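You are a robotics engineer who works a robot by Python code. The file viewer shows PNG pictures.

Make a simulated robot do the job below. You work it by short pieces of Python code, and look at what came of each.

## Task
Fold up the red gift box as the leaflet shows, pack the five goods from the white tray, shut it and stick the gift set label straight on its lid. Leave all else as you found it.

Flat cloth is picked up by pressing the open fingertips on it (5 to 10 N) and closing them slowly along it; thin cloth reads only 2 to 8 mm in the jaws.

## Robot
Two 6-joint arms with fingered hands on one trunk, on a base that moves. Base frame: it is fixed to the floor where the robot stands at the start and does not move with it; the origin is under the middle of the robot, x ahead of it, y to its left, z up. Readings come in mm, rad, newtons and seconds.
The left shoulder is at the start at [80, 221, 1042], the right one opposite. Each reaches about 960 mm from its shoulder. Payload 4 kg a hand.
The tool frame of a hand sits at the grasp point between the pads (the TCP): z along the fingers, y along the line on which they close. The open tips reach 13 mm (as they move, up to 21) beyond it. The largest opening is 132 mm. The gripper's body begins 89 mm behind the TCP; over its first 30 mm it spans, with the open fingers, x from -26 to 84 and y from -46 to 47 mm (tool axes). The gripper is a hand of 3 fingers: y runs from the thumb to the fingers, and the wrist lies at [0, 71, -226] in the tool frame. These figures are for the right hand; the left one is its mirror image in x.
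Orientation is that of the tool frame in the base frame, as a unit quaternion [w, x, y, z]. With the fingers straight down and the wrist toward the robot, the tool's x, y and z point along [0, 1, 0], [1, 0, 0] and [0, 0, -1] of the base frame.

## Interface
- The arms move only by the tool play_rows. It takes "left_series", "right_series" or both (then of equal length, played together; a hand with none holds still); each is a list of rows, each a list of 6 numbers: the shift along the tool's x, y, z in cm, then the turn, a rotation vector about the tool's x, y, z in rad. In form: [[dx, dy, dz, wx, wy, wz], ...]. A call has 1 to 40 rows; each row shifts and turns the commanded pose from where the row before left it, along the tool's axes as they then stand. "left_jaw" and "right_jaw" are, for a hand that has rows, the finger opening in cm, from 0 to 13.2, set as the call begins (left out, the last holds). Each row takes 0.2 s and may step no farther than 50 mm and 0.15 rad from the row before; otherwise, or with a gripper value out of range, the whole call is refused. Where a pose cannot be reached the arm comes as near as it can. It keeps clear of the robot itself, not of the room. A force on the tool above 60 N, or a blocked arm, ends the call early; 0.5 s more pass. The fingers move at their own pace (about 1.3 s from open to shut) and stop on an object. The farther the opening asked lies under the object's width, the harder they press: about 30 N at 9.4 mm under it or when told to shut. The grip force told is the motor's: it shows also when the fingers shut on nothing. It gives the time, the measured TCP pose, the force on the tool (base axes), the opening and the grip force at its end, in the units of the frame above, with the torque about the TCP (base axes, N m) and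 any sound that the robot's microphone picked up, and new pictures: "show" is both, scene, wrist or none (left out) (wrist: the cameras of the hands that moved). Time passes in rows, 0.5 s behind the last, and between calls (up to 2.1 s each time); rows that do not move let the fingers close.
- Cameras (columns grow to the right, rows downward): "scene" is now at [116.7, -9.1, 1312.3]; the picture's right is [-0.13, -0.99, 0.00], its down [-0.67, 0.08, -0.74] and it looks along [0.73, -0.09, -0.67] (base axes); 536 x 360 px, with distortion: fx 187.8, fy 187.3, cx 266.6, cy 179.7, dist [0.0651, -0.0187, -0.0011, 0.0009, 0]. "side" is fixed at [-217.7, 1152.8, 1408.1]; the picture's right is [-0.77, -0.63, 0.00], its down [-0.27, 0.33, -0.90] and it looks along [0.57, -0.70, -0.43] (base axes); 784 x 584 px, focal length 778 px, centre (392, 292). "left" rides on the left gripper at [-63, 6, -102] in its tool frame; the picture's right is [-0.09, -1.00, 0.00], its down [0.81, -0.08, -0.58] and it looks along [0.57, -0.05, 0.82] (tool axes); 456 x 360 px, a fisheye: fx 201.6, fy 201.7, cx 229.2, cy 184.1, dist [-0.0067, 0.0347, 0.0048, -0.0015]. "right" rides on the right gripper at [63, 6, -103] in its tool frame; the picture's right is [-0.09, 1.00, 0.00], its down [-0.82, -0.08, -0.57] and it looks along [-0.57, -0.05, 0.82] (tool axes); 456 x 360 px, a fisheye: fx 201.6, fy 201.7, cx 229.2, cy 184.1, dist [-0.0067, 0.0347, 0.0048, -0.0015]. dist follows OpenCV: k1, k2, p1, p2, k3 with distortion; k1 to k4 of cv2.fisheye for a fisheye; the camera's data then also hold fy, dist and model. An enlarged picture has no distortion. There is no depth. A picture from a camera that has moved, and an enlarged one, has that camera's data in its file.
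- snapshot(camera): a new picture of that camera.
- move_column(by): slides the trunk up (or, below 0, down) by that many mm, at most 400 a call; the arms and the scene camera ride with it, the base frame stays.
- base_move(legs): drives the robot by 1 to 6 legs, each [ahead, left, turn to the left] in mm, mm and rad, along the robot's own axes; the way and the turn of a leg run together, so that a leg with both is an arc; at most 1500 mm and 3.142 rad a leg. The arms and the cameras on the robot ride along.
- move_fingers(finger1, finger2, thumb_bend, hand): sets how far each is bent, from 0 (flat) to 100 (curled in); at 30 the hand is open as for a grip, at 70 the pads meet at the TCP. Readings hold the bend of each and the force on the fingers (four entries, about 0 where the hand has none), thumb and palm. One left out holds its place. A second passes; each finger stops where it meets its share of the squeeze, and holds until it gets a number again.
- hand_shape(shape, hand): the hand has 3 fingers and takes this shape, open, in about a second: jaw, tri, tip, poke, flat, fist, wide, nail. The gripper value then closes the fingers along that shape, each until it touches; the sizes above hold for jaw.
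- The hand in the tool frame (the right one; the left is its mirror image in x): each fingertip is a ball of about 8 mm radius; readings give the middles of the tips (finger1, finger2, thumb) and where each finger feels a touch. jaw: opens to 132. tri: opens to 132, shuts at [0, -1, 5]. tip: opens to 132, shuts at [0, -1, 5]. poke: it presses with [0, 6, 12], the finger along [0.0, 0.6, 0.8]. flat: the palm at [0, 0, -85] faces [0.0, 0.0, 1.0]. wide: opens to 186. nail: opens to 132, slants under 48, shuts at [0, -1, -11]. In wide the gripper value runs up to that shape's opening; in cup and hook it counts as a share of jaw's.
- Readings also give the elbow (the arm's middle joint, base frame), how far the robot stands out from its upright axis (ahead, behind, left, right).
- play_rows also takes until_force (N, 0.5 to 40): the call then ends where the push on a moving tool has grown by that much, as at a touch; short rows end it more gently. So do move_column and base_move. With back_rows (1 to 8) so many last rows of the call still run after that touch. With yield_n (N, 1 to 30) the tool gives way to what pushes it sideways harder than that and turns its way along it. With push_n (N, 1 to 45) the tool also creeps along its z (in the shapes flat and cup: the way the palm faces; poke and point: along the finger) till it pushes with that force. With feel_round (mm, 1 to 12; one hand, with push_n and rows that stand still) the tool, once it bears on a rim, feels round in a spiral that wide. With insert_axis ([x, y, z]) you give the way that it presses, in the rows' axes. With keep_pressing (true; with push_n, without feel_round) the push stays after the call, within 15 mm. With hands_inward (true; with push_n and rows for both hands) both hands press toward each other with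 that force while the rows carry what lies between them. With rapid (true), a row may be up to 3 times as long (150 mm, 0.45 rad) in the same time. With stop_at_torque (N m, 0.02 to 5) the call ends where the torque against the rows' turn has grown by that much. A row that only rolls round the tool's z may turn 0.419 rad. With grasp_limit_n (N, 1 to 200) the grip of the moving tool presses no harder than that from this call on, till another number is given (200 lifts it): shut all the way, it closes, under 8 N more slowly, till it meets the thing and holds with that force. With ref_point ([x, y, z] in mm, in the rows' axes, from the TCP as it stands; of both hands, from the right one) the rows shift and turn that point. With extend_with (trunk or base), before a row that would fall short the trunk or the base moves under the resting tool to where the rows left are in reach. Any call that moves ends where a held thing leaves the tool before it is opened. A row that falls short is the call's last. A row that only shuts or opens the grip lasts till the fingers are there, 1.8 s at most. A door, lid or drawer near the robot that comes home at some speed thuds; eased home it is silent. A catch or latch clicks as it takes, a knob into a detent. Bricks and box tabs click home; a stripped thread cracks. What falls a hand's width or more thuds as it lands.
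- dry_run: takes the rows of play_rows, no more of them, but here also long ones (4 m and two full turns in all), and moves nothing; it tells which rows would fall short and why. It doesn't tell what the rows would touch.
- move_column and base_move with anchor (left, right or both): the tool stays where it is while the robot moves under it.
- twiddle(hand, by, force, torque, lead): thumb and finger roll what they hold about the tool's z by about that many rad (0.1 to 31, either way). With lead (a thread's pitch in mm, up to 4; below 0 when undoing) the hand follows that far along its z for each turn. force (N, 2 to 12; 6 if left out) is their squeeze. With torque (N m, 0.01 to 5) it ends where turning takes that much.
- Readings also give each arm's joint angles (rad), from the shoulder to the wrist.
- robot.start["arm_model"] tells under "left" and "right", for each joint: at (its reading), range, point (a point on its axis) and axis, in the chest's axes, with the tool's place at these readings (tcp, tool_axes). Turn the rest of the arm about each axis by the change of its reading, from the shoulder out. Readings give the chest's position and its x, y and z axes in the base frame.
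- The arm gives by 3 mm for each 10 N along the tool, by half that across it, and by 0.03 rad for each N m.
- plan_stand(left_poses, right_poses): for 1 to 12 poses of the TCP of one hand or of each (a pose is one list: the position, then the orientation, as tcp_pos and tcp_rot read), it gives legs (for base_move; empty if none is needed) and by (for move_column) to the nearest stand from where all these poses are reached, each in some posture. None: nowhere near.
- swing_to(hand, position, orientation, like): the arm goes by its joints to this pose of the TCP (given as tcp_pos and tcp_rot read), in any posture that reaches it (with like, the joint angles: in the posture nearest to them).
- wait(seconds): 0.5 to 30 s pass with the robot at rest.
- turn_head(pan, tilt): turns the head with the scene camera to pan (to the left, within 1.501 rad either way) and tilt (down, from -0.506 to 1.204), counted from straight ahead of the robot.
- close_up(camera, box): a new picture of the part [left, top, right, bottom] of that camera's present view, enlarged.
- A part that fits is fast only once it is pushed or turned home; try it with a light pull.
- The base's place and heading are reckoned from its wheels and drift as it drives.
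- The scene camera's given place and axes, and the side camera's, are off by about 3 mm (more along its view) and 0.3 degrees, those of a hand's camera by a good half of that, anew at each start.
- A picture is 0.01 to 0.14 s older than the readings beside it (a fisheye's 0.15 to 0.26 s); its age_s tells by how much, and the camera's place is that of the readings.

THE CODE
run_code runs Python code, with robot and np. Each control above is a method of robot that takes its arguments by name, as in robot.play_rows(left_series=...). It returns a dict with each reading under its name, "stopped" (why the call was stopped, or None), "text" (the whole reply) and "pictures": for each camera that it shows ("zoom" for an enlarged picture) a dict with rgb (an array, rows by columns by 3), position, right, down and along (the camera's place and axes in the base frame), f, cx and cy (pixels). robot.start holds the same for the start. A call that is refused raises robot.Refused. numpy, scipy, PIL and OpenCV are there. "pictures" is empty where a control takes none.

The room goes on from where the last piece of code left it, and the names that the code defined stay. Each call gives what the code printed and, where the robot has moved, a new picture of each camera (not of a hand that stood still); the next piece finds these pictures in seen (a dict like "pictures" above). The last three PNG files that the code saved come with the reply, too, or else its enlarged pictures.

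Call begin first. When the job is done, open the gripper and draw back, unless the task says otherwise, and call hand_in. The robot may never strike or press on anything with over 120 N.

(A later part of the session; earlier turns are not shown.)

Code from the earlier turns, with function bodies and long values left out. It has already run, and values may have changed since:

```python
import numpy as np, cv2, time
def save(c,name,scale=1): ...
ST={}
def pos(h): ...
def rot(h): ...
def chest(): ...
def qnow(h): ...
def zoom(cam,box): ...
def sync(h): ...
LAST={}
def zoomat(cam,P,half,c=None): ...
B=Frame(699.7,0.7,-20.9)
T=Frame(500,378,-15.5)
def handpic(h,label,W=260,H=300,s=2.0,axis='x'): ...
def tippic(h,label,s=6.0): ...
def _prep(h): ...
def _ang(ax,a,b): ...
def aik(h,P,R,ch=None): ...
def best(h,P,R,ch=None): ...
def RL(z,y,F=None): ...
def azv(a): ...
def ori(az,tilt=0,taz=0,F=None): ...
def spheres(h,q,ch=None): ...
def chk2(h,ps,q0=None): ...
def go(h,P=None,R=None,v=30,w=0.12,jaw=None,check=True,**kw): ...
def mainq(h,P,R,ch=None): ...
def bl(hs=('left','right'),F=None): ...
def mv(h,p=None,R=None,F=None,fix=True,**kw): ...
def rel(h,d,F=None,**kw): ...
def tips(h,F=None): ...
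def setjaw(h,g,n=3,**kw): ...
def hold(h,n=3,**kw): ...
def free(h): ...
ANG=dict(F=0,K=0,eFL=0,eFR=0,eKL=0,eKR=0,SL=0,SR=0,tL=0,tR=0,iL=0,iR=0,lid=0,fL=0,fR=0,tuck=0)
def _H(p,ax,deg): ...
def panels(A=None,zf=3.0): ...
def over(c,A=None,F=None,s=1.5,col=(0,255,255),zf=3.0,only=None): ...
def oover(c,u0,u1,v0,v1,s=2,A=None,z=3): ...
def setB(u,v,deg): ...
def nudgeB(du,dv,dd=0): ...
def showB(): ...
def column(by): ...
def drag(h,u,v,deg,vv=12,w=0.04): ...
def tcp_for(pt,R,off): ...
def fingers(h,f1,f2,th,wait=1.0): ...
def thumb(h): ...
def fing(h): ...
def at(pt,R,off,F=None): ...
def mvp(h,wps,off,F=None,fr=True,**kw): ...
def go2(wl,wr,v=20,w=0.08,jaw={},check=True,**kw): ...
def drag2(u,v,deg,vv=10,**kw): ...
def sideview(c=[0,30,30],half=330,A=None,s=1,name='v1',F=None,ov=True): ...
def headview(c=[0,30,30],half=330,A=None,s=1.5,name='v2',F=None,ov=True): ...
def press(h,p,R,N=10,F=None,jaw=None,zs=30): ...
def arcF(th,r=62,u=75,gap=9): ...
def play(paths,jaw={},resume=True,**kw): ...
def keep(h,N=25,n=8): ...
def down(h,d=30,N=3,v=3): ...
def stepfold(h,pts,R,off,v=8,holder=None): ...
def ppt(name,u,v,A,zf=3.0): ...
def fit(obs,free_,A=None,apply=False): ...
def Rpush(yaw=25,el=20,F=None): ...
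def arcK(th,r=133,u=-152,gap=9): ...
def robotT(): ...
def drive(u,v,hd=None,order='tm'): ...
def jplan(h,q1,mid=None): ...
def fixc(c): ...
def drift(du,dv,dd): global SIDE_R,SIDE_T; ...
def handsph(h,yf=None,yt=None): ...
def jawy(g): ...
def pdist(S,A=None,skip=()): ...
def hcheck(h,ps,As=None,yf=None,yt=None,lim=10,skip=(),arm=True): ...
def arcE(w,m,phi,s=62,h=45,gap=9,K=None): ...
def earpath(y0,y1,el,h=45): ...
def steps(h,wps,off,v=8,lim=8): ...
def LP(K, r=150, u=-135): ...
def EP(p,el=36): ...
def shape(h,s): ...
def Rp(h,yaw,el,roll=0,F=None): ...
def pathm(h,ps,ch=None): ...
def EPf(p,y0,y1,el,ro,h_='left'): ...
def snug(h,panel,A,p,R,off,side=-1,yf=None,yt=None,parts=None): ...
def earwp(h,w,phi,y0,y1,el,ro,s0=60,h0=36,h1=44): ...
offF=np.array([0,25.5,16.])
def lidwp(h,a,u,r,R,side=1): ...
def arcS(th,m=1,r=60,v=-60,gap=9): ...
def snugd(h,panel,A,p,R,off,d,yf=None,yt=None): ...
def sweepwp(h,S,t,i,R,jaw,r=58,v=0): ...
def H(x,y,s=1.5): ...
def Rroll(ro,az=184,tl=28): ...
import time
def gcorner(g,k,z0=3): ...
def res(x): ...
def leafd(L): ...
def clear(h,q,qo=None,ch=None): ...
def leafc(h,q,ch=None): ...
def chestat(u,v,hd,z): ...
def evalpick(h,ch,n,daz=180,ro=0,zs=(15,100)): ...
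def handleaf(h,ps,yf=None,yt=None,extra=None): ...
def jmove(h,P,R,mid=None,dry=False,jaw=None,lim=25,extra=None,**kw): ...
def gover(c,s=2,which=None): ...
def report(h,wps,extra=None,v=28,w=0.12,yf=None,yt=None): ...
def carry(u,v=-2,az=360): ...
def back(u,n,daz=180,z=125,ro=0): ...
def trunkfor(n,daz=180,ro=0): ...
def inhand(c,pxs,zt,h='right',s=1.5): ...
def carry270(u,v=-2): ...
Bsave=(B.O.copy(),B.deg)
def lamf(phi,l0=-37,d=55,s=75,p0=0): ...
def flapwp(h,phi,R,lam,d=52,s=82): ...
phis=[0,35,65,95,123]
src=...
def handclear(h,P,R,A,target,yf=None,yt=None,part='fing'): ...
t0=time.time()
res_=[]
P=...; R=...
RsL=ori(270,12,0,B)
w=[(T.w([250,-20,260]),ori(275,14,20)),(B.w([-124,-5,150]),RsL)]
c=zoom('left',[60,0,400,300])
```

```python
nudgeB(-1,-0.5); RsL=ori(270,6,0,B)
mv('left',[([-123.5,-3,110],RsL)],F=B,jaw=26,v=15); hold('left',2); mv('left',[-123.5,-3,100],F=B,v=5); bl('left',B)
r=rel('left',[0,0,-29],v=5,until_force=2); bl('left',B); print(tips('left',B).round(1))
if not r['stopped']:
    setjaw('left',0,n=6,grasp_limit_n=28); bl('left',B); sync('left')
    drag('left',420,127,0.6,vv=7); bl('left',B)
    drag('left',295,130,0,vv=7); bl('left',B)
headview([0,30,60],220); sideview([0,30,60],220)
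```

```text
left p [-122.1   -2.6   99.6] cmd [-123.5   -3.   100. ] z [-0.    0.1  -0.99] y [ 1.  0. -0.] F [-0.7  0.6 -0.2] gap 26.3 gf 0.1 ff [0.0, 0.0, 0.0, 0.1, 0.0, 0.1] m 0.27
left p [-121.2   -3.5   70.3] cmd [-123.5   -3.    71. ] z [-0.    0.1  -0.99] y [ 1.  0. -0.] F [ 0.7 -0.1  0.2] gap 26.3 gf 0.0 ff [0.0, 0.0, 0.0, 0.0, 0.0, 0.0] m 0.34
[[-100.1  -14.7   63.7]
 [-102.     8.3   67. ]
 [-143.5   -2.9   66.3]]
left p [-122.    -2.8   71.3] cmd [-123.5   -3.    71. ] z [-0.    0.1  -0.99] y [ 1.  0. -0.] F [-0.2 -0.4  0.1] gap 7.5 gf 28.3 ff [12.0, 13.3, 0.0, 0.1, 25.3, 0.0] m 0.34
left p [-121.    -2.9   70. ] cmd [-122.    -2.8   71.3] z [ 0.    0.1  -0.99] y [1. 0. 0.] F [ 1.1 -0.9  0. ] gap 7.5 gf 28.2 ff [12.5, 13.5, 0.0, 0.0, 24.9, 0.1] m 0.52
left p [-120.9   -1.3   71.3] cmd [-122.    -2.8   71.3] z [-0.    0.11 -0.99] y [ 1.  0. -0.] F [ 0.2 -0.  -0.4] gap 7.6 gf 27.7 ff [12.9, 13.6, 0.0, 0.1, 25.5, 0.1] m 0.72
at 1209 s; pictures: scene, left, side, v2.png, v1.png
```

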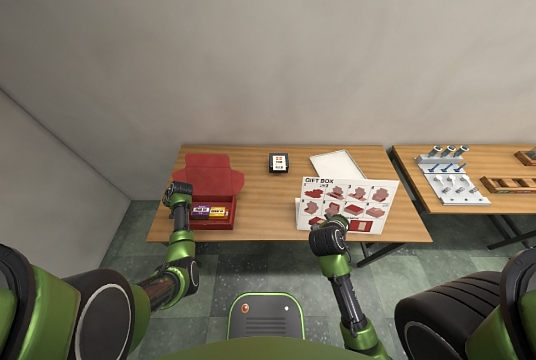

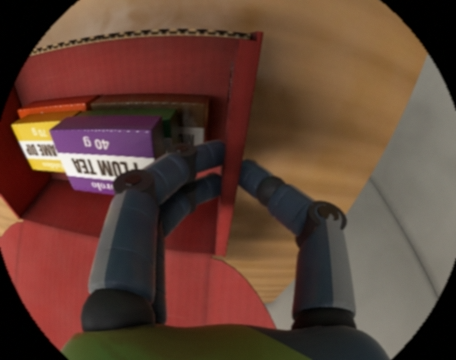

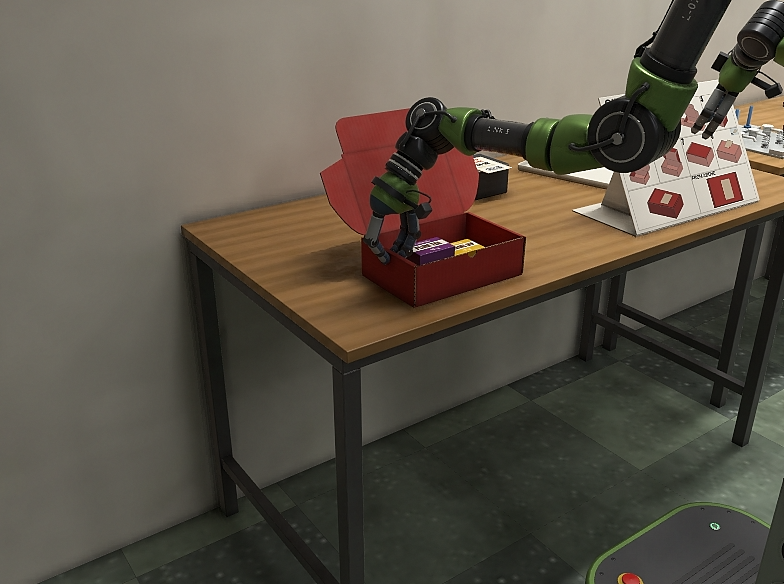

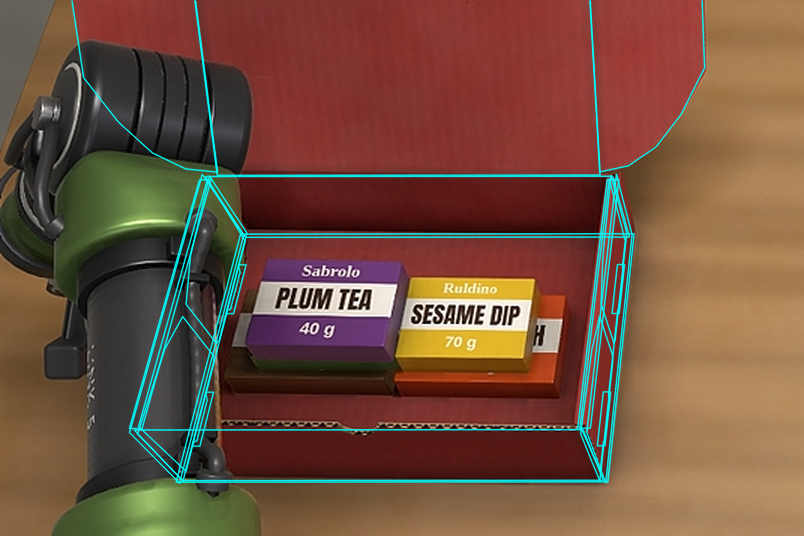

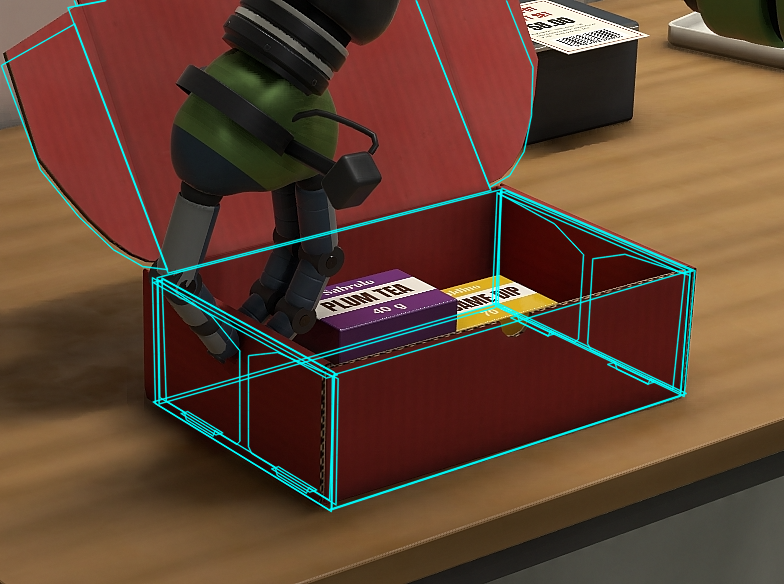

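```python
nudgeB(0,3,-0.9)
setjaw('left',24,n=5); mv('left',[-122,-5,130],None,F=B,v=12)
mv('left',[([300,-30,300],ori(250,18,0))]); 
drive(295,-410,0)
bl(); print([T.l(ST[h+'_elbow']).round() for h in('left','right')])
headview([0,50,100],260); sideview([0,50,100],260)
```

```text
drive None [ 295.1 -406.     0.2]
left p [ -9.7 -24.  302. ] cmd [ -9.7 -24.  302. ] z [-0.    0.31 -0.95] y [ 0.94 -0.32 -0.1 ] F [-0.8  0.6 -0.5] gap 25.4 gf 0.0 ff [0.0, 0.0, 0.0, 0.0, 0.0, 0.0] m 0.02
right p [513.7  -7.2 246.6] cmd [513.7  -7.2 246.6] z [-0.    0.42 -0.91] y [-0.86 -0.46 -0.21] F [ 0.4 -0.5 -0.2] gap 46.1 gf 0.0 ff [0.0, 0.2, 0.0, 0.1, 0.0, 0.0] m 0.16
[array([  74., -413.,  335.]), array([ 551., -455.,  351.])]
at 1217 s; pictures: scene, right, left, side, v2.png, v1.png
```

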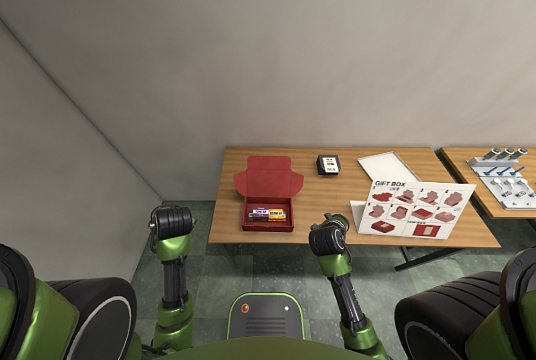

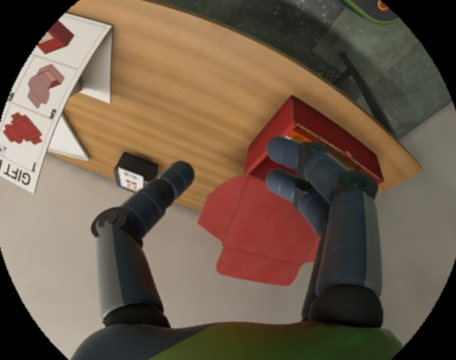

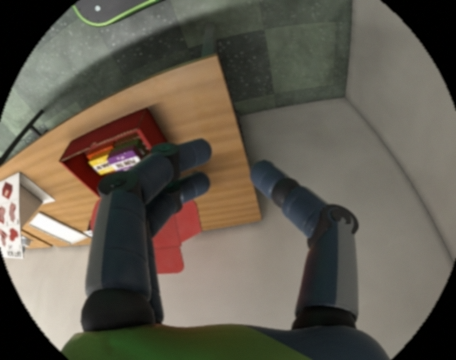

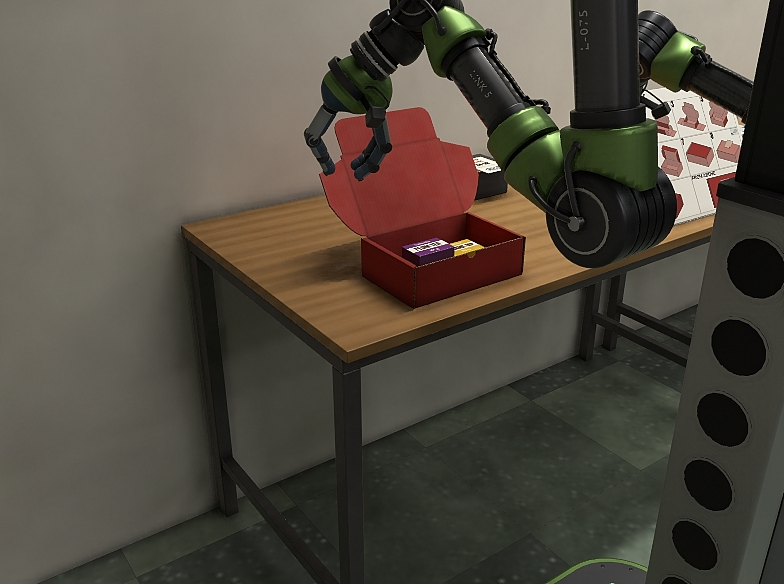

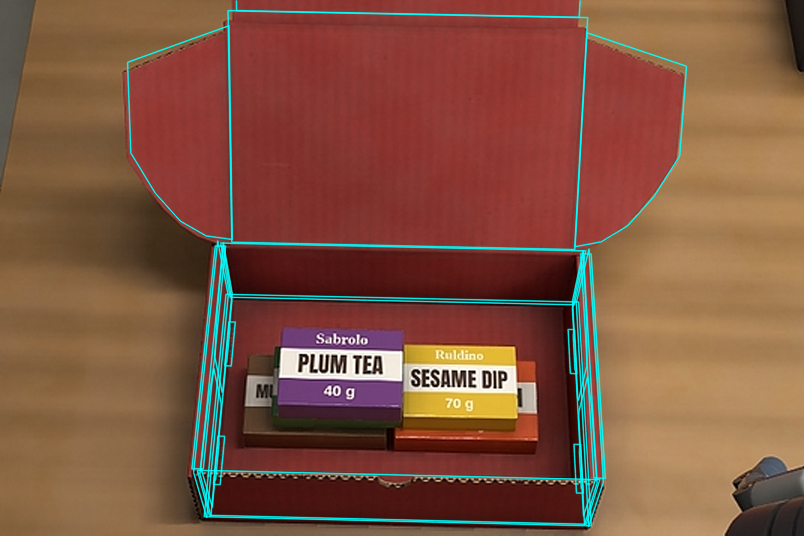

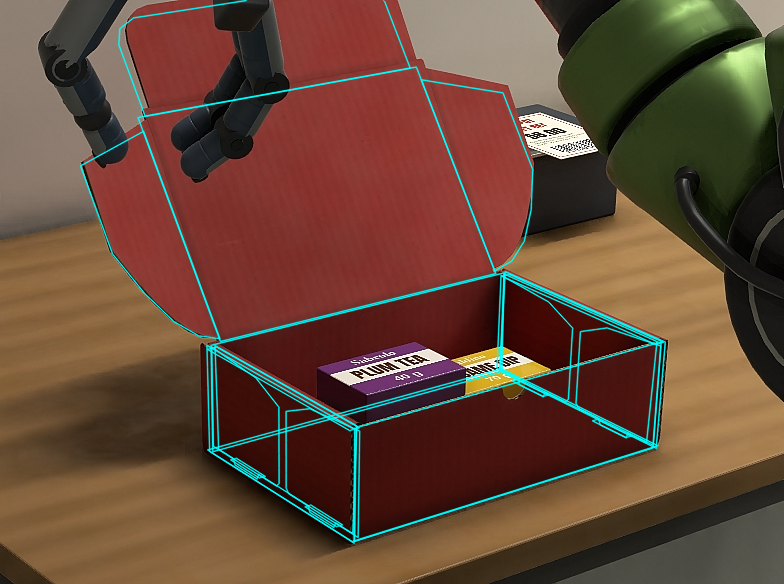

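```python
drift(0,-2.5,0); ANG.update(lid=-35,fL=12)
RsL=ori(270,10,0,B)
mv('left',[([-150,-40,200],ori(262,16,0,B)),([-123,-20,160],RsL)],F=B); column(-50)
mv('left',[-123,-20,100],F=B,v=8,jaw=26); hold('left',2); bl('left',B)
r=rel('left',[0,0,-29],v=5,until_force=2); bl('left',B)
setjaw('left',0,n=6,grasp_limit_n=30); sync('left'); keep('left',12)
fingers('right',12,12,62); print(ST['right_fingertips']); offT=thumb('right')
def flappath(h,phis,l0,p0=0,y0=15,y1=30,el=25,ro=30,d=52,s=84):
    out=[]
    for p in phis:
        R=Rp(h,y0+(y1-y0)*max(p,0)/123,el,ro); pt,A=flapwp(h,p,R,lamf(p,l0,d,s,p0),d,s); out.append((pt,R,A))
    return out
FP=flappath('right',[0,15,30,45,60,75,90,100,110,118,124],-35)
for (pt,R,A) in FP: print(pt.round(),A,handclear('right',*at(pt,R,offT,B),A,'fR',None,None,'thumb'))
m,Q=pathm('right',[at(pt,R,offT,B) for pt,R,A in FP]); print(m,Q[0],[np.round(clear('right',q)) for q in Q[::3]],qnow('right'))
```

```text
left p [-122.1  -18.3   99.6] cmd [-123.  -20.  100.] z [ 0.    0.17 -0.98] y [ 1. -0.  0.] F [-0.  -0.1 -0. ] gap 27.3 gf 0.0 ff [0.0, 0.1, 0.0, 0.0, 0.0, 0.0] m 0.15
left p [-122.6  -18.8   69. ] cmd [-123.  -20.   71.] z [ 0.    0.17 -0.98] y [ 1. -0.  0.] F [-0.4 -0.5 -1.4] gap 27.3 gf 0.0 ff [0.0, 0.1, 0.0, 0.0, 0.0, 0.0] m 0.22
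left p [-121.8  -17.9   66.1] cmd [-121.8  -17.9   66.1] z [ 0.    0.18 -0.98] y [ 1. -0.  0.] F [ 0.8 -3.2  9.3] gap 8.7 gf 30.1 ff [16.2, 15.5, 0.0, 0.0, 31.0, 0.0] m 0.23
[[12.5, 82.6, 0.0], [-11.5, 84.5, -0.9], [0.6, -22.7, 3.8]]
[167. 136. 142.] {'fR': 0, 'lid': np.float64(-33.809583858764185)} (np.float64(8.129744796697825), (np.float64(43.31702257178901), 'lid', 'thumbtip'), np.float64(0.270865161874708))
[168. 110. 157.] {'fR': 15, 'lid': np.float64(-22.58227981965017)} (np.float64(12.567285846933444), (np.float64(43.33356665552199), 'lid', 'thumbtip'), np.float64(2.123557797385649))
[165.  85. 163.] {'fR': 30, 'lid': np.float64(-13.955230074632585)} (np.float64(16.813920547880485), (np.float64(43.2930420088577), 'lid', 'thumbtip'), np.float64(3.728435843782213))
[159.  75. 167.] {'fR': 45, 'lid': np.float64(-15.1524705095826)} (np.float64(20.369386139647737), (np.float64(43.26637802674053), 'lid', 'thumbtip'), np.float64(4.922776604552601))
[149.  75. 171.] {'fR': 60, 'lid': np.float64(-21.733921815889026)} (np.float64(23.48345891966141), (np.float64(43.28914910776784), 'lid', 'thumbtip'), np.float64(5.808362712594535))
[138.  82. 174.] {'fR': 75, 'lid': np.float64(-29.398184190941333)} (np.float64(26.100801368106858), (np.float64(43.34338742598498), 'lid', 'thumbtip'), np.float64(6.4364959897854614))
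[125.  88. 176.] {'fR': 90, 'lid': np.float64(-35.0)} (np.float64(27.576034939138097), (np.float64(43.384872487943824), 'lid', 'thumbtip'), np.float64(6.77831482735761))
[115.  92. 176.] {'fR': 100, 'lid': np.float64(-37.895251043135744)} (np.float64(27.774600952664983), (np.float64(43.400083860665795), 'lid', 'thumbtip'), np.float64(6.814379519874967))
[106. 102. 174.] {'fR': 110, 'lid': np.float64(-43.245785134687075)} (np.float64(27.325373212664942), (np.float64(42.62804799980047), 'lid', 'thumbtip'), np.float64(6.692742378196206))
[ 99. 110. 171.] {'fR': 118, 'lid': np.float64(-47.295943735440666)} (np.float64(26.461989801039138), (np.float64(40.867599434715586), 'lid', 'thumbtip'), np.float64(6.4731120490418785))
[ 94. 116. 168.] {'fR': 124, 'lid': np.float64(-50.147113704240624)} (np.float64(25.50808800642335), (np.float64(38.90149319243621), 'lid', 'thumbtip'), np.float64(6.2341682157058695))
0.6 [ 0.24   0.252  0.     1.381  0.683 -1.    -2.405] [array([251.,  91.]), array([217., 152.]), array([179., 166.]), array([159., 161.])] [-0.295 -0.466  0.     2.405 -0.812 -1.375 -1.73 ]
at 1233 s; pictures: scene, right, left, side
```

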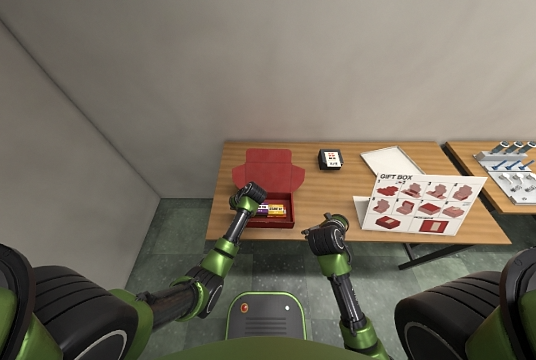

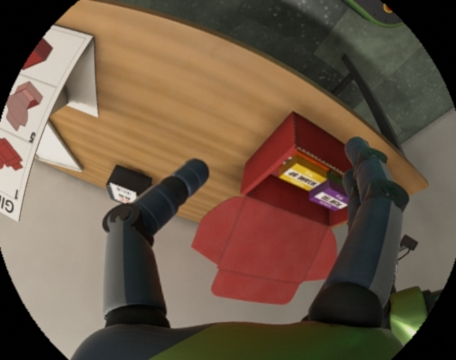

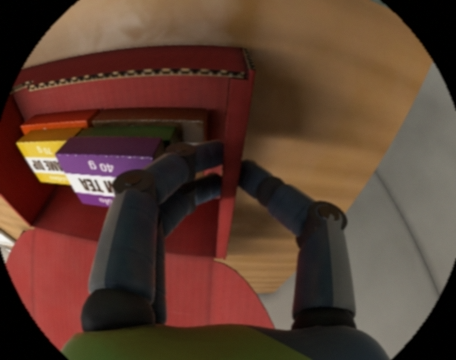

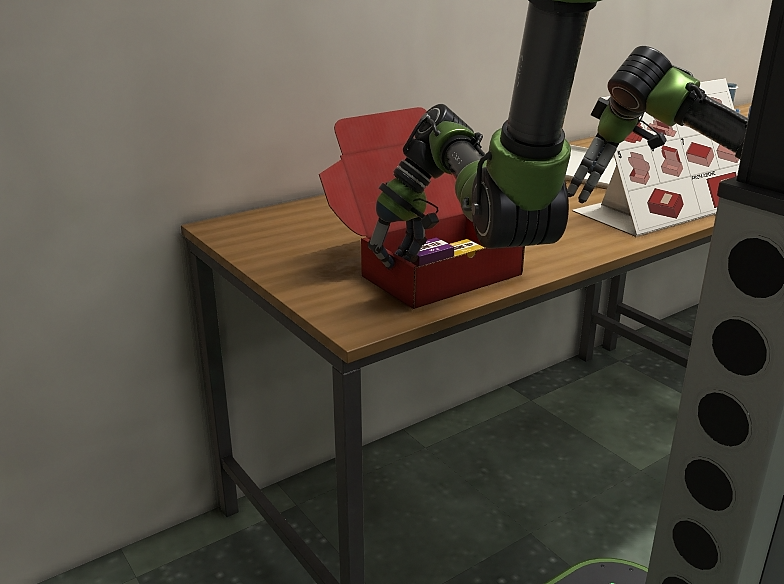

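```python
pt,R,A=FP[0]; nrm=np.array([0,0.82,-0.57])
jmove('right',*at(pt+[58,-20,30],R,offT,B),lim=15)
mvp('right',[(pt+[45,0,0]+8*nrm,R),(pt+6*nrm,R)],offT,B,v=12); hold('right',2); bl(F=B)
headview([100,80,130],170); sideview([80,80,130],170)
```

```text
right 12 rows; clear arm 164 room 64 tcp range [457.   7. 116.] [515. 227. 185.]
{'e': 0.0, 'm': 0.24, 'jump': 0.14, 'arm': 164, 'room': 64, 'q': array([ 0.37,  0.24,  0.  ,  1.48,  0.72, -1.15, -2.45])} hand-leaf 64
  near: {'fR': (33, 'thumbtip', 9)}
left p [-121.9  -17.6   66.1] cmd [-121.8  -17.9   66.1] z [ 0.    0.18 -0.98] y [ 1. -0.  0.] F [ 0.5 -5.3 10.5] gap 8.6 gf 30.7 ff [15.8, 15.5, 0.1, 0.0, 30.7, 0.1] m 0.23
right p [161.  122.6 151.7] cmd [161.  122.8 151.2] z [-0.88  0.24 -0.42] y [-0.43 -0.78  0.45] F [ 0.1 -0.2 -0.3] gap 100.8 gf 0.2 ff [0.0, 0.0, 0.1, 0.0, 0.1, 0.1] m 0.59
at 1239 s; pictures: scene, right, side, v2.png, v1.png
```

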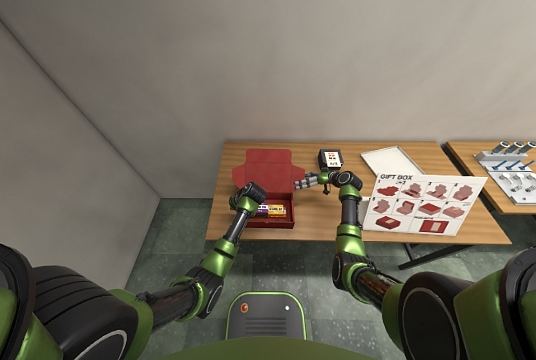

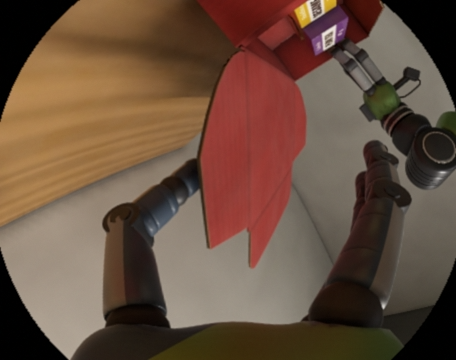

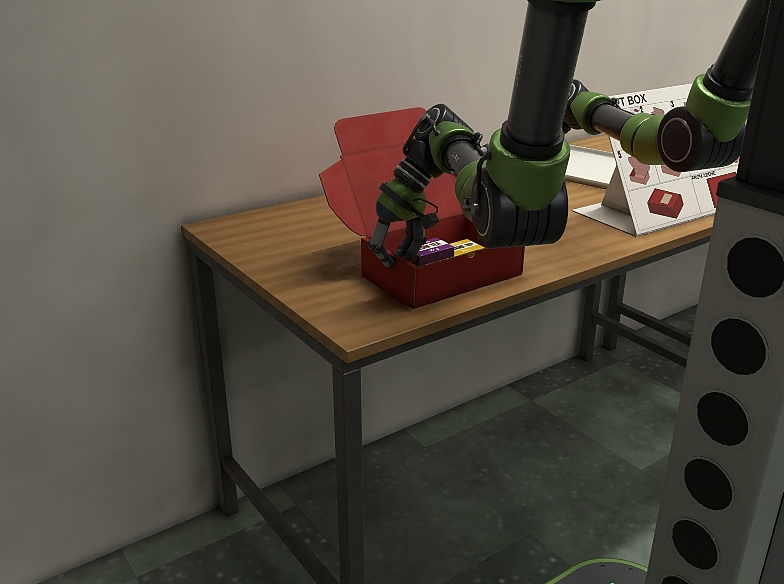

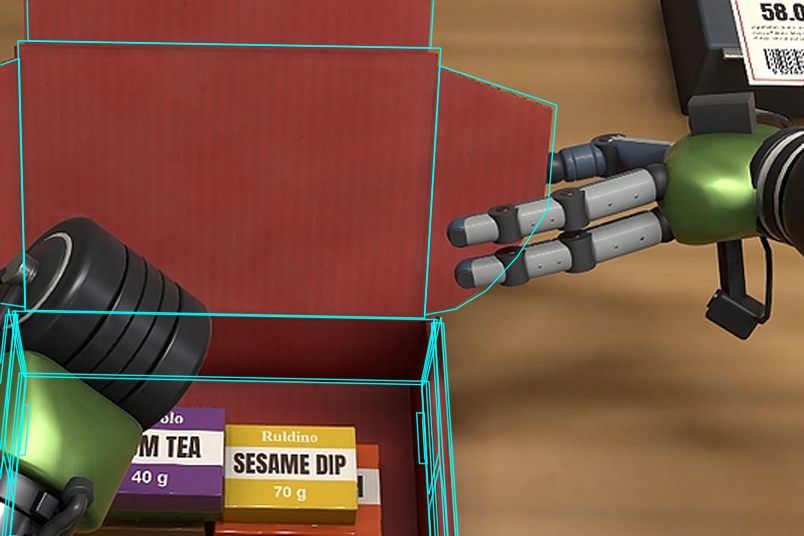

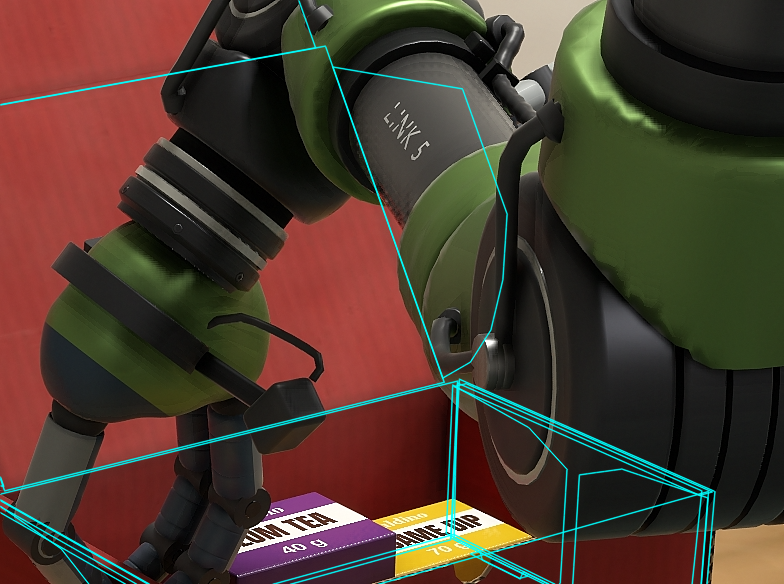

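```python
ok=steps('right',[(A['fR'],(pt,R)) for pt,R,A in FP[1:5]],offT,lim=7)
A=FP[4][2]; headview([60,60,130],190,A); c=zoom('right',[80,0,380,300]); save(over(c,A,s=1.5),'v1'); wr=c
```

```text
15 F [ 0.6  1.3 -0.2] [0.1, 0.0, 0.0, 0.0, 1.6, 0.0] at [166.3 107.9 155.6] | other [ 0.8 -4.7 11. ]
30 F [ 0.1  1.1 -0.2] [0.0, 0.1, 0.1, 0.0, 1.6, 0.2] at [162.1  82.2 165.5] | other [ 0.3 -5.3 10.7]
45 F [0.2 1.  0. ] [0.0, 0.0, 0.1, 0.0, 1.4, 0.0] at [158.1  73.7 166.9] | other [ 0.5 -5.2 10. ]
60 F [ 0.2  0.6 -0. ] [0.0, 0.1, 0.1, 0.1, 1.2, 0.0] at [148.   74.3 171.2] | other [ 1.2 -4.4 10.5]
at 1249 s; pictures: scene, right, side, v2.png, v1.png
```

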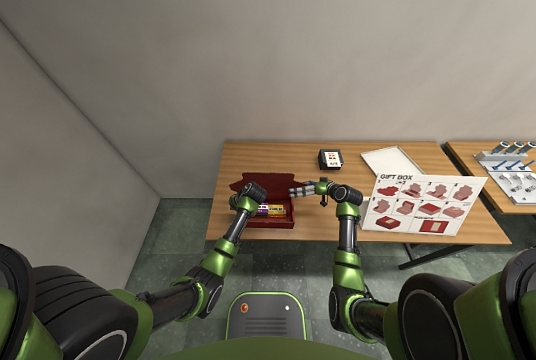

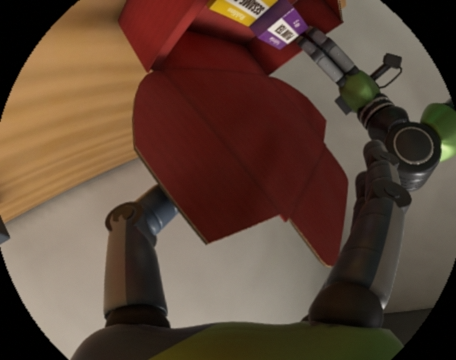

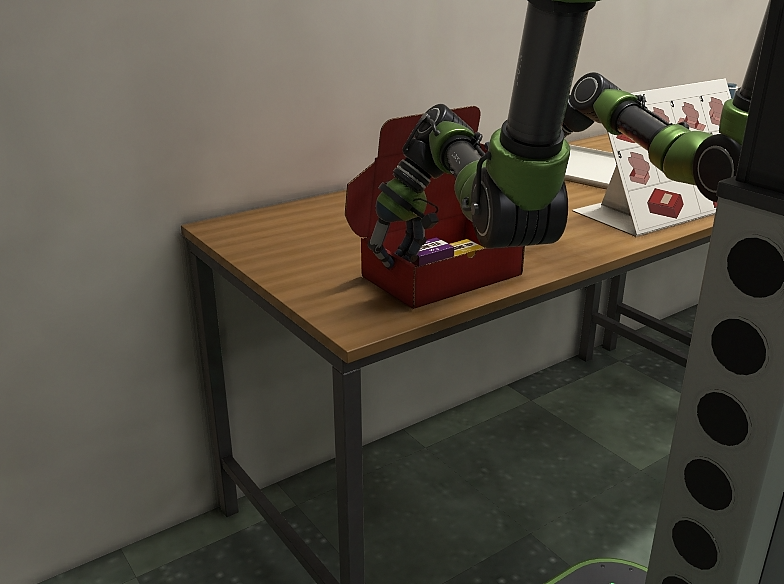

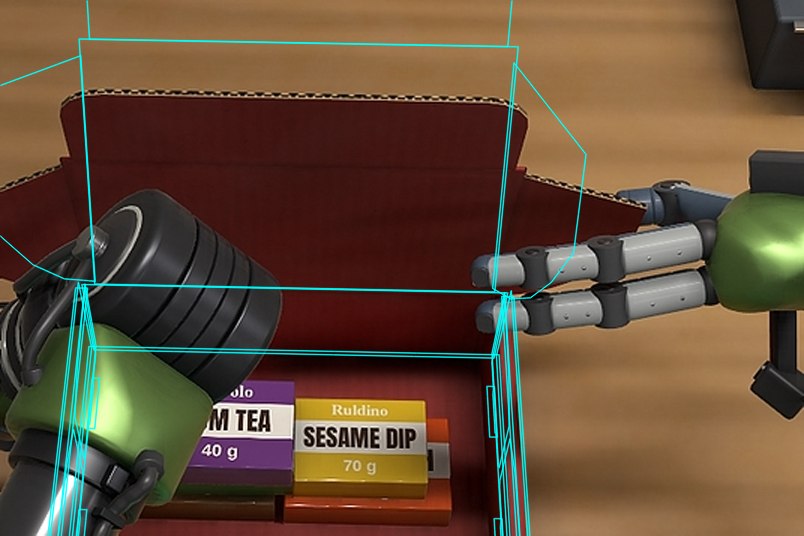

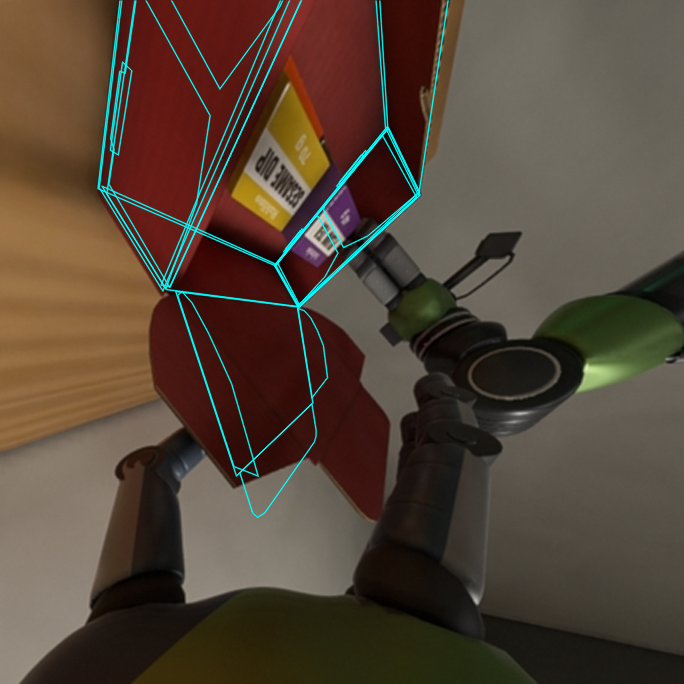

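```python
pt0,R0,A0=FP[0]
mvp('right',[(FP[2][0],FP[2][1]),(FP[1][0],FP[1][1]),(pt0+6*nrm,R0)],offT,B,v=10,fr=False)
sync('left'); rel('left',[0,0,3]); setjaw('left',24,n=5); mv('left',[-122,-25,125],ori(270,14,0,B),F=B,v=12)
mv('left',[([-190,-40,230],ori(240,20,0,B))],F=B)
headview([30,80,150],220,dict(lid=-25,fR=0)); sideview([30,80,150],220,dict(lid=-25,fR=0)); bl(F=B)
```

```text
left p [-190.9  -40.9  231.5] cmd [-190.  -40.  230.] z [-0.    0.34 -0.94] y [ 0.87 -0.47 -0.17] F [0.2 0.9 0.2] gap 25.3 gf 0.1 ff [0.0, 0.1, 0.0, 0.0, 0.1, 0.0] m 0.34
right p [157.8 123.4 150.7] cmd [161.  122.8 151.2] z [-0.87  0.24 -0.42] y [-0.43 -0.78  0.46] F [ 0.1 -0.4  0.5] gap 101.2 gf 0.1 ff [0.0, 0.1, 0.0, 0.1, 0.0, 0.1] m 0.6
at 1259 s; pictures: scene, right, left, side, v2.png, v1.png
```

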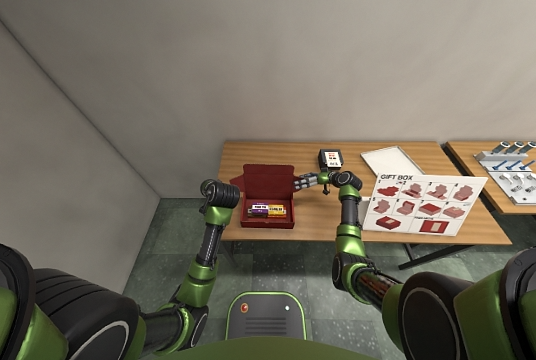

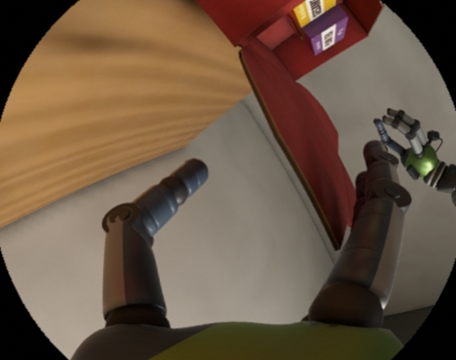

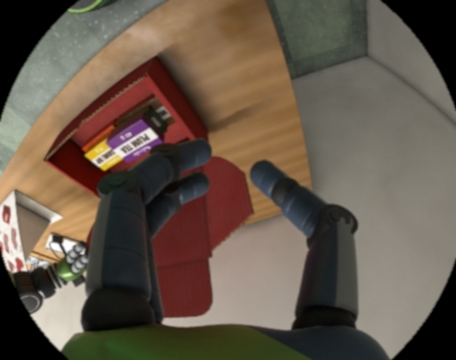

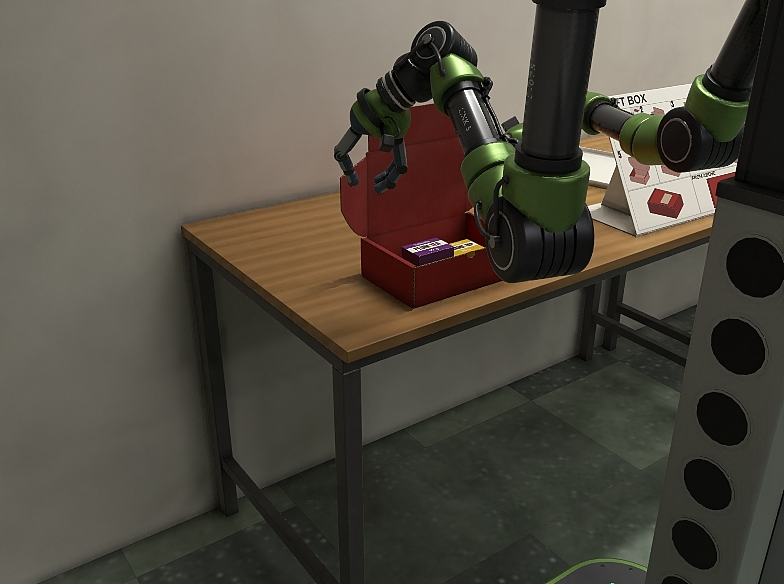

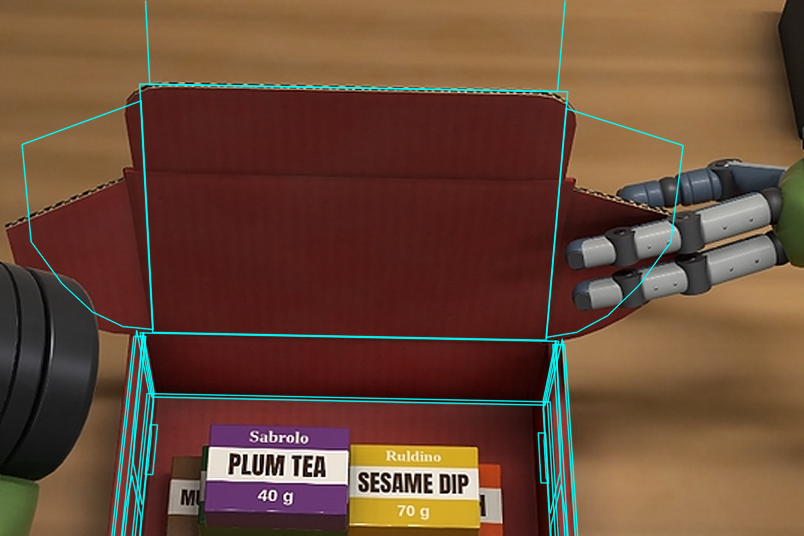

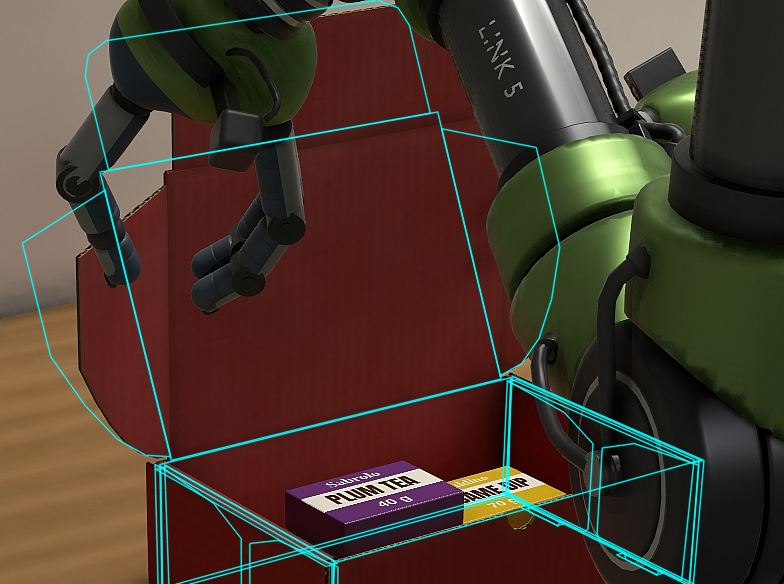

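```python
hc=LAST['head']; sc=LAST['side']
obs=[(hc,H(124,169),'lid',(-115.5,318)),(hc,H(574,181),'lid',(115.5,318)),(hc,H(672,214),'fR',(181,287)),(hc,H(5,228),'fL',(-181,287)),(sc,np.array([165,172.]),'lid',(-115.5,318)),(sc,np.array([78,256.]),'fL',(-181,287)),(hc,H(350,87),'tuck',(0,387,1.5)),(hc,H(350,337),'K',(0,158))]
d=fit(obs,['du','dv','lid','fR','fL','tuck'],dict(lid=0,fR=0,fL=10))
ANG.update(lid=float(d['lid']),fR=float(d['fR']),fL=float(d['fL']),tuck=0)
def lidpinch(u,s,lam=None,az=180):
    lam=ANG['lid'] if lam is None else lam
    p=ppt('lid',u,158+s+5,dict(lid=lam),1.5); return p,ori(az,abs(lam),0 if lam>0 else 180,B)
for u in (0,30,60):
    p,R=lidpinch(u,152); print(u,pathm('left',[(B.w(p+[0,0,z]),R) for z in (0,50,100)]))
print(qnow('left'))
```

```text
{'du': -2.4, 'dv': -0.5, 'lid': 0.4, 'fR': -2.6, 'fL': 14.3, 'tuck': 1.7} res mm [-2.6  0.1 -0.2 -1.6 10.6 -1.5 -2.1 -0.1 -0.2  1.6 -0.3  2.7 -1.6 -0.  -3.3  0.1]
0 (0.18, array([[-0.454,  0.45 ,  0.   ,  1.619, -0.276, -1.417, -2.761],
       [-0.453,  0.508,  0.   ,  1.684, -0.273, -1.535, -2.794],
       [-0.453,  0.58 ,  0.   ,  1.728, -0.273, -1.647, -2.826]]))
30 (0.22, array([[-0.505,  0.483,  0.   ,  1.565, -0.308, -1.41 , -2.711],
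       [-0.505,  0.539,  0.   ,  1.63 , -0.304, -1.525, -2.747],
       [-0.505,  0.608,  0.   ,  1.675, -0.304, -1.634, -2.782]]))
60 (0.26, array([[-0.554,  0.521,  0.   ,  1.503, -0.338, -1.4  , -2.661],
       [-0.554,  0.574,  0.   ,  1.569, -0.333, -1.513, -2.7  ],
       [-0.554,  0.641,  0.   ,  1.614, -0.333, -1.619, -2.737]]))
[-0.302 -0.063  0.     2.222 -0.766 -1.583 -1.948]
at 1259 s; pictures: none, as the robot has not moved
```

```python
ANG['fR']=0
p,R=lidpinch(40,151)
w=[(B.w([-150,-20,330]),ori(215,15,0,B)),(B.w(p+[0,0,108]),R)]; c,hl,w_,ge=report('left',w)
free('left'); go('left',w,jaw=36); hold('left',2); mv('left',p+[0,0,100],R,F=B,v=5); bl('left',B)
c=zoom('left',[80,20,380,320]); save(over(c,s=1.5),'v1')
```

```text
near: {'tuck': (21, 'thumbtip', 9)}
12 {'e': 0.0, 'm': 0.23, 'jump': 0.14, 'arm': 235, 'room': 295, 'q': array([-0.52,  0.63,  0.  ,  1.66, -0.31, -1.64, -2.77])} hand-leaf 406 good-box 999
left p [ 40.6  81.1 333.9] cmd [ 40.   80.9 333.5] z [-0.    0.01 -1.  ] y [ 0.01 -1.   -0.01] F [-0.4  0.3 -0.3] gap 37.0 gf 0.0 ff [0.0, 0.0, 0.1, 0.0, 0.1, 0.1] m 0.24
at 1263 s; pictures: scene, left, side, v1.png
```

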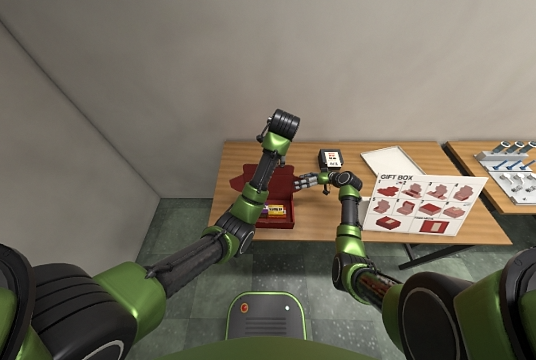

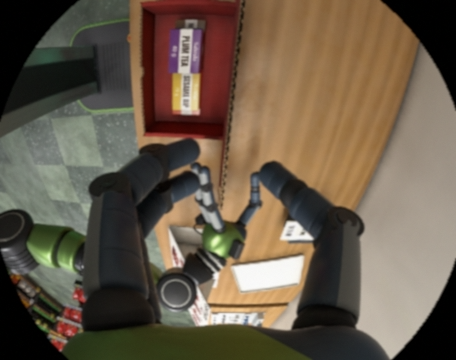

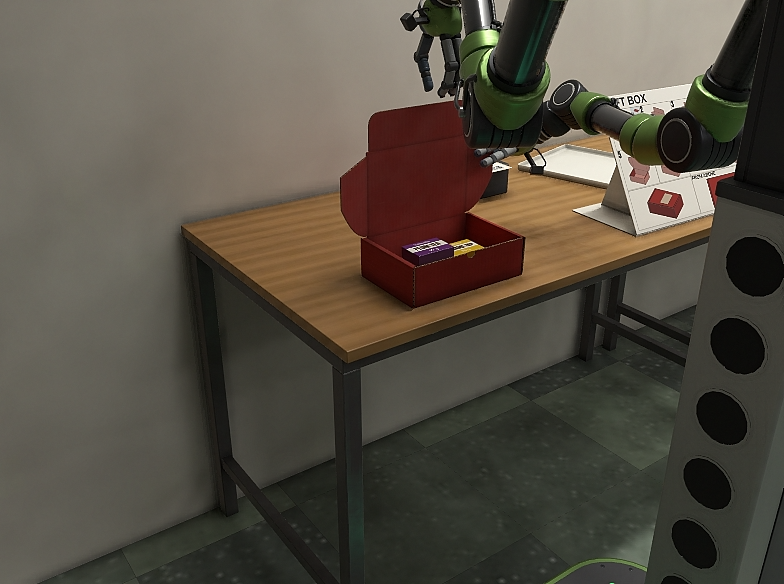

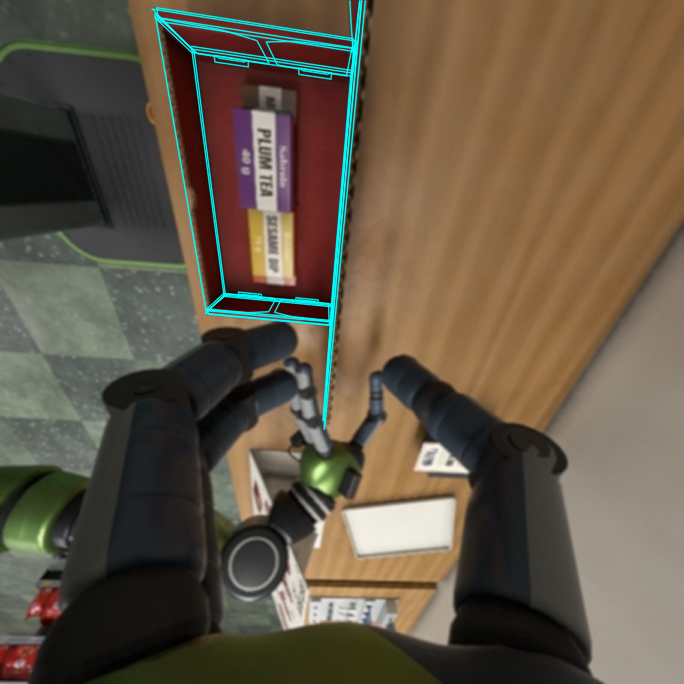

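```python
r=rel('left',[0,0,-100],v=5,until_force=3); bl('left',B)
if not r['stopped']:
    setjaw('left',0,n=7,grasp_limit_n=28); sync('left'); keep('left',8); print(ST['left_touch'])
ANG['lid']=0.4
def flappath(h,phis,lam,y0=15,y1=30,el=25,ro=30,d=50,s=90):
    out=[]
    for p in phis:
        R=Rp(h,y0+(y1-y0)*max(p,0)/123,el,ro); pt,A=flapwp(h,p,R,lam,d,s); out.append((pt,R,A))
    return out
FP=flappath('right',[-8,15,30,45,60,75,90,100,110,118,124],0.4)
for (pt,R,A) in FP[::2]: print(pt.round(),A,handclear('right',*at(pt,R,offT,B),A,'fR',None,None,'thumb'))
m,Q=pathm('right',[at(pt,R,offT,B) for pt,R,A in FP]); print(m,[np.round(clear('right',q)) for q in Q[::2]])
def handhand(h,ps):
    o='left' if h=='right' else 'right'; Hs,N=handsph(h); Hr,Nr=handsph(o); Sr=pos(o)+Hr[:,:3]@rot(o).T
    return [round((np.linalg.norm((P+Hs[:,:3]@R.T)[:,None]-Sr[None],axis=2)-Hs[:,3][:,None]-Hr[:,3][None]).min()) for P,R in ps]
print(handhand('right',[at(pt,R,offT,B) for pt,R,A in FP]))
```

```text
left p [ 39.6  82.5 233.6] cmd [ 40.   80.9 233.5] z [-0.    0.01 -1.  ] y [ 0.01 -1.   -0.01] F [ 0.4 -0.7  0.3] gap 37.0 gf 0.1 ff [0.0, 0.0, 0.1, 0.1, 0.0, 0.0] m 0.31
left p [ 39.2  83.  232.4] cmd [ 39.2  83.  232.4] z [-0.    0.01 -1.  ] y [ 0.   -1.   -0.01] F [-0.9 -0.3  6.6] gap 0.5 gf 27.7 ff [14.7, 14.5, 0.1, 0.1, 28.7, 0.0] m 0.32
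[[-12.1, 4.1, 5.2], [11.9, 4.0, 4.5], [0.1, 0.8, 3.2]]
[164.  97. 168.] {'fR': -8, 'lid': 0.4} (np.float64(6.345678332146406), (np.float64(41.587403041371), 'lid', 'thumbtip'), np.float64(0.08945709616360453))
[163.  64. 167.] {'fR': 30, 'lid': 0.4} (np.float64(16.860940835669993), (np.float64(41.32183990243175), 'lid', 'thumbtip'), np.float64(3.955204050693757))
[148.  43. 167.] {'fR': 60, 'lid': 0.4} (np.float64(24.298659214689962), (np.float64(41.10811084892636), 'lid', 'thumbtip'), np.float64(6.002296843537485))
[125.  31. 167.] {'fR': 90, 'lid': 0.4} (np.float64(27.545995428339225), (np.float64(40.934921968069425), 'lid', 'thumbtip'), np.float64(6.768056030586939))
[107.  31. 167.] {'fR': 110, 'lid': 0.4} (np.float64(26.422834630521876), (np.float64(40.15595577342751), 'lid', 'thumbtip'), np.float64(6.475924240815436))
[ 95.  35. 167.] {'fR': 124, 'lid': 0.4} (np.float64(24.10687789217583), (np.float64(36.5853425552948), 'lid', 'thumbtip'), np.float64(5.8990799258403595))
0.63 [array([154., 118.]), array([157., 148.]), array([151., 157.]), array([138., 157.]), array([127., 157.]), array([118., 157.])]
[64, 73, 76, 78, 78, 78, 76, 75, 73, 71, 68]
at 1273 s; pictures: scene, left, side
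```

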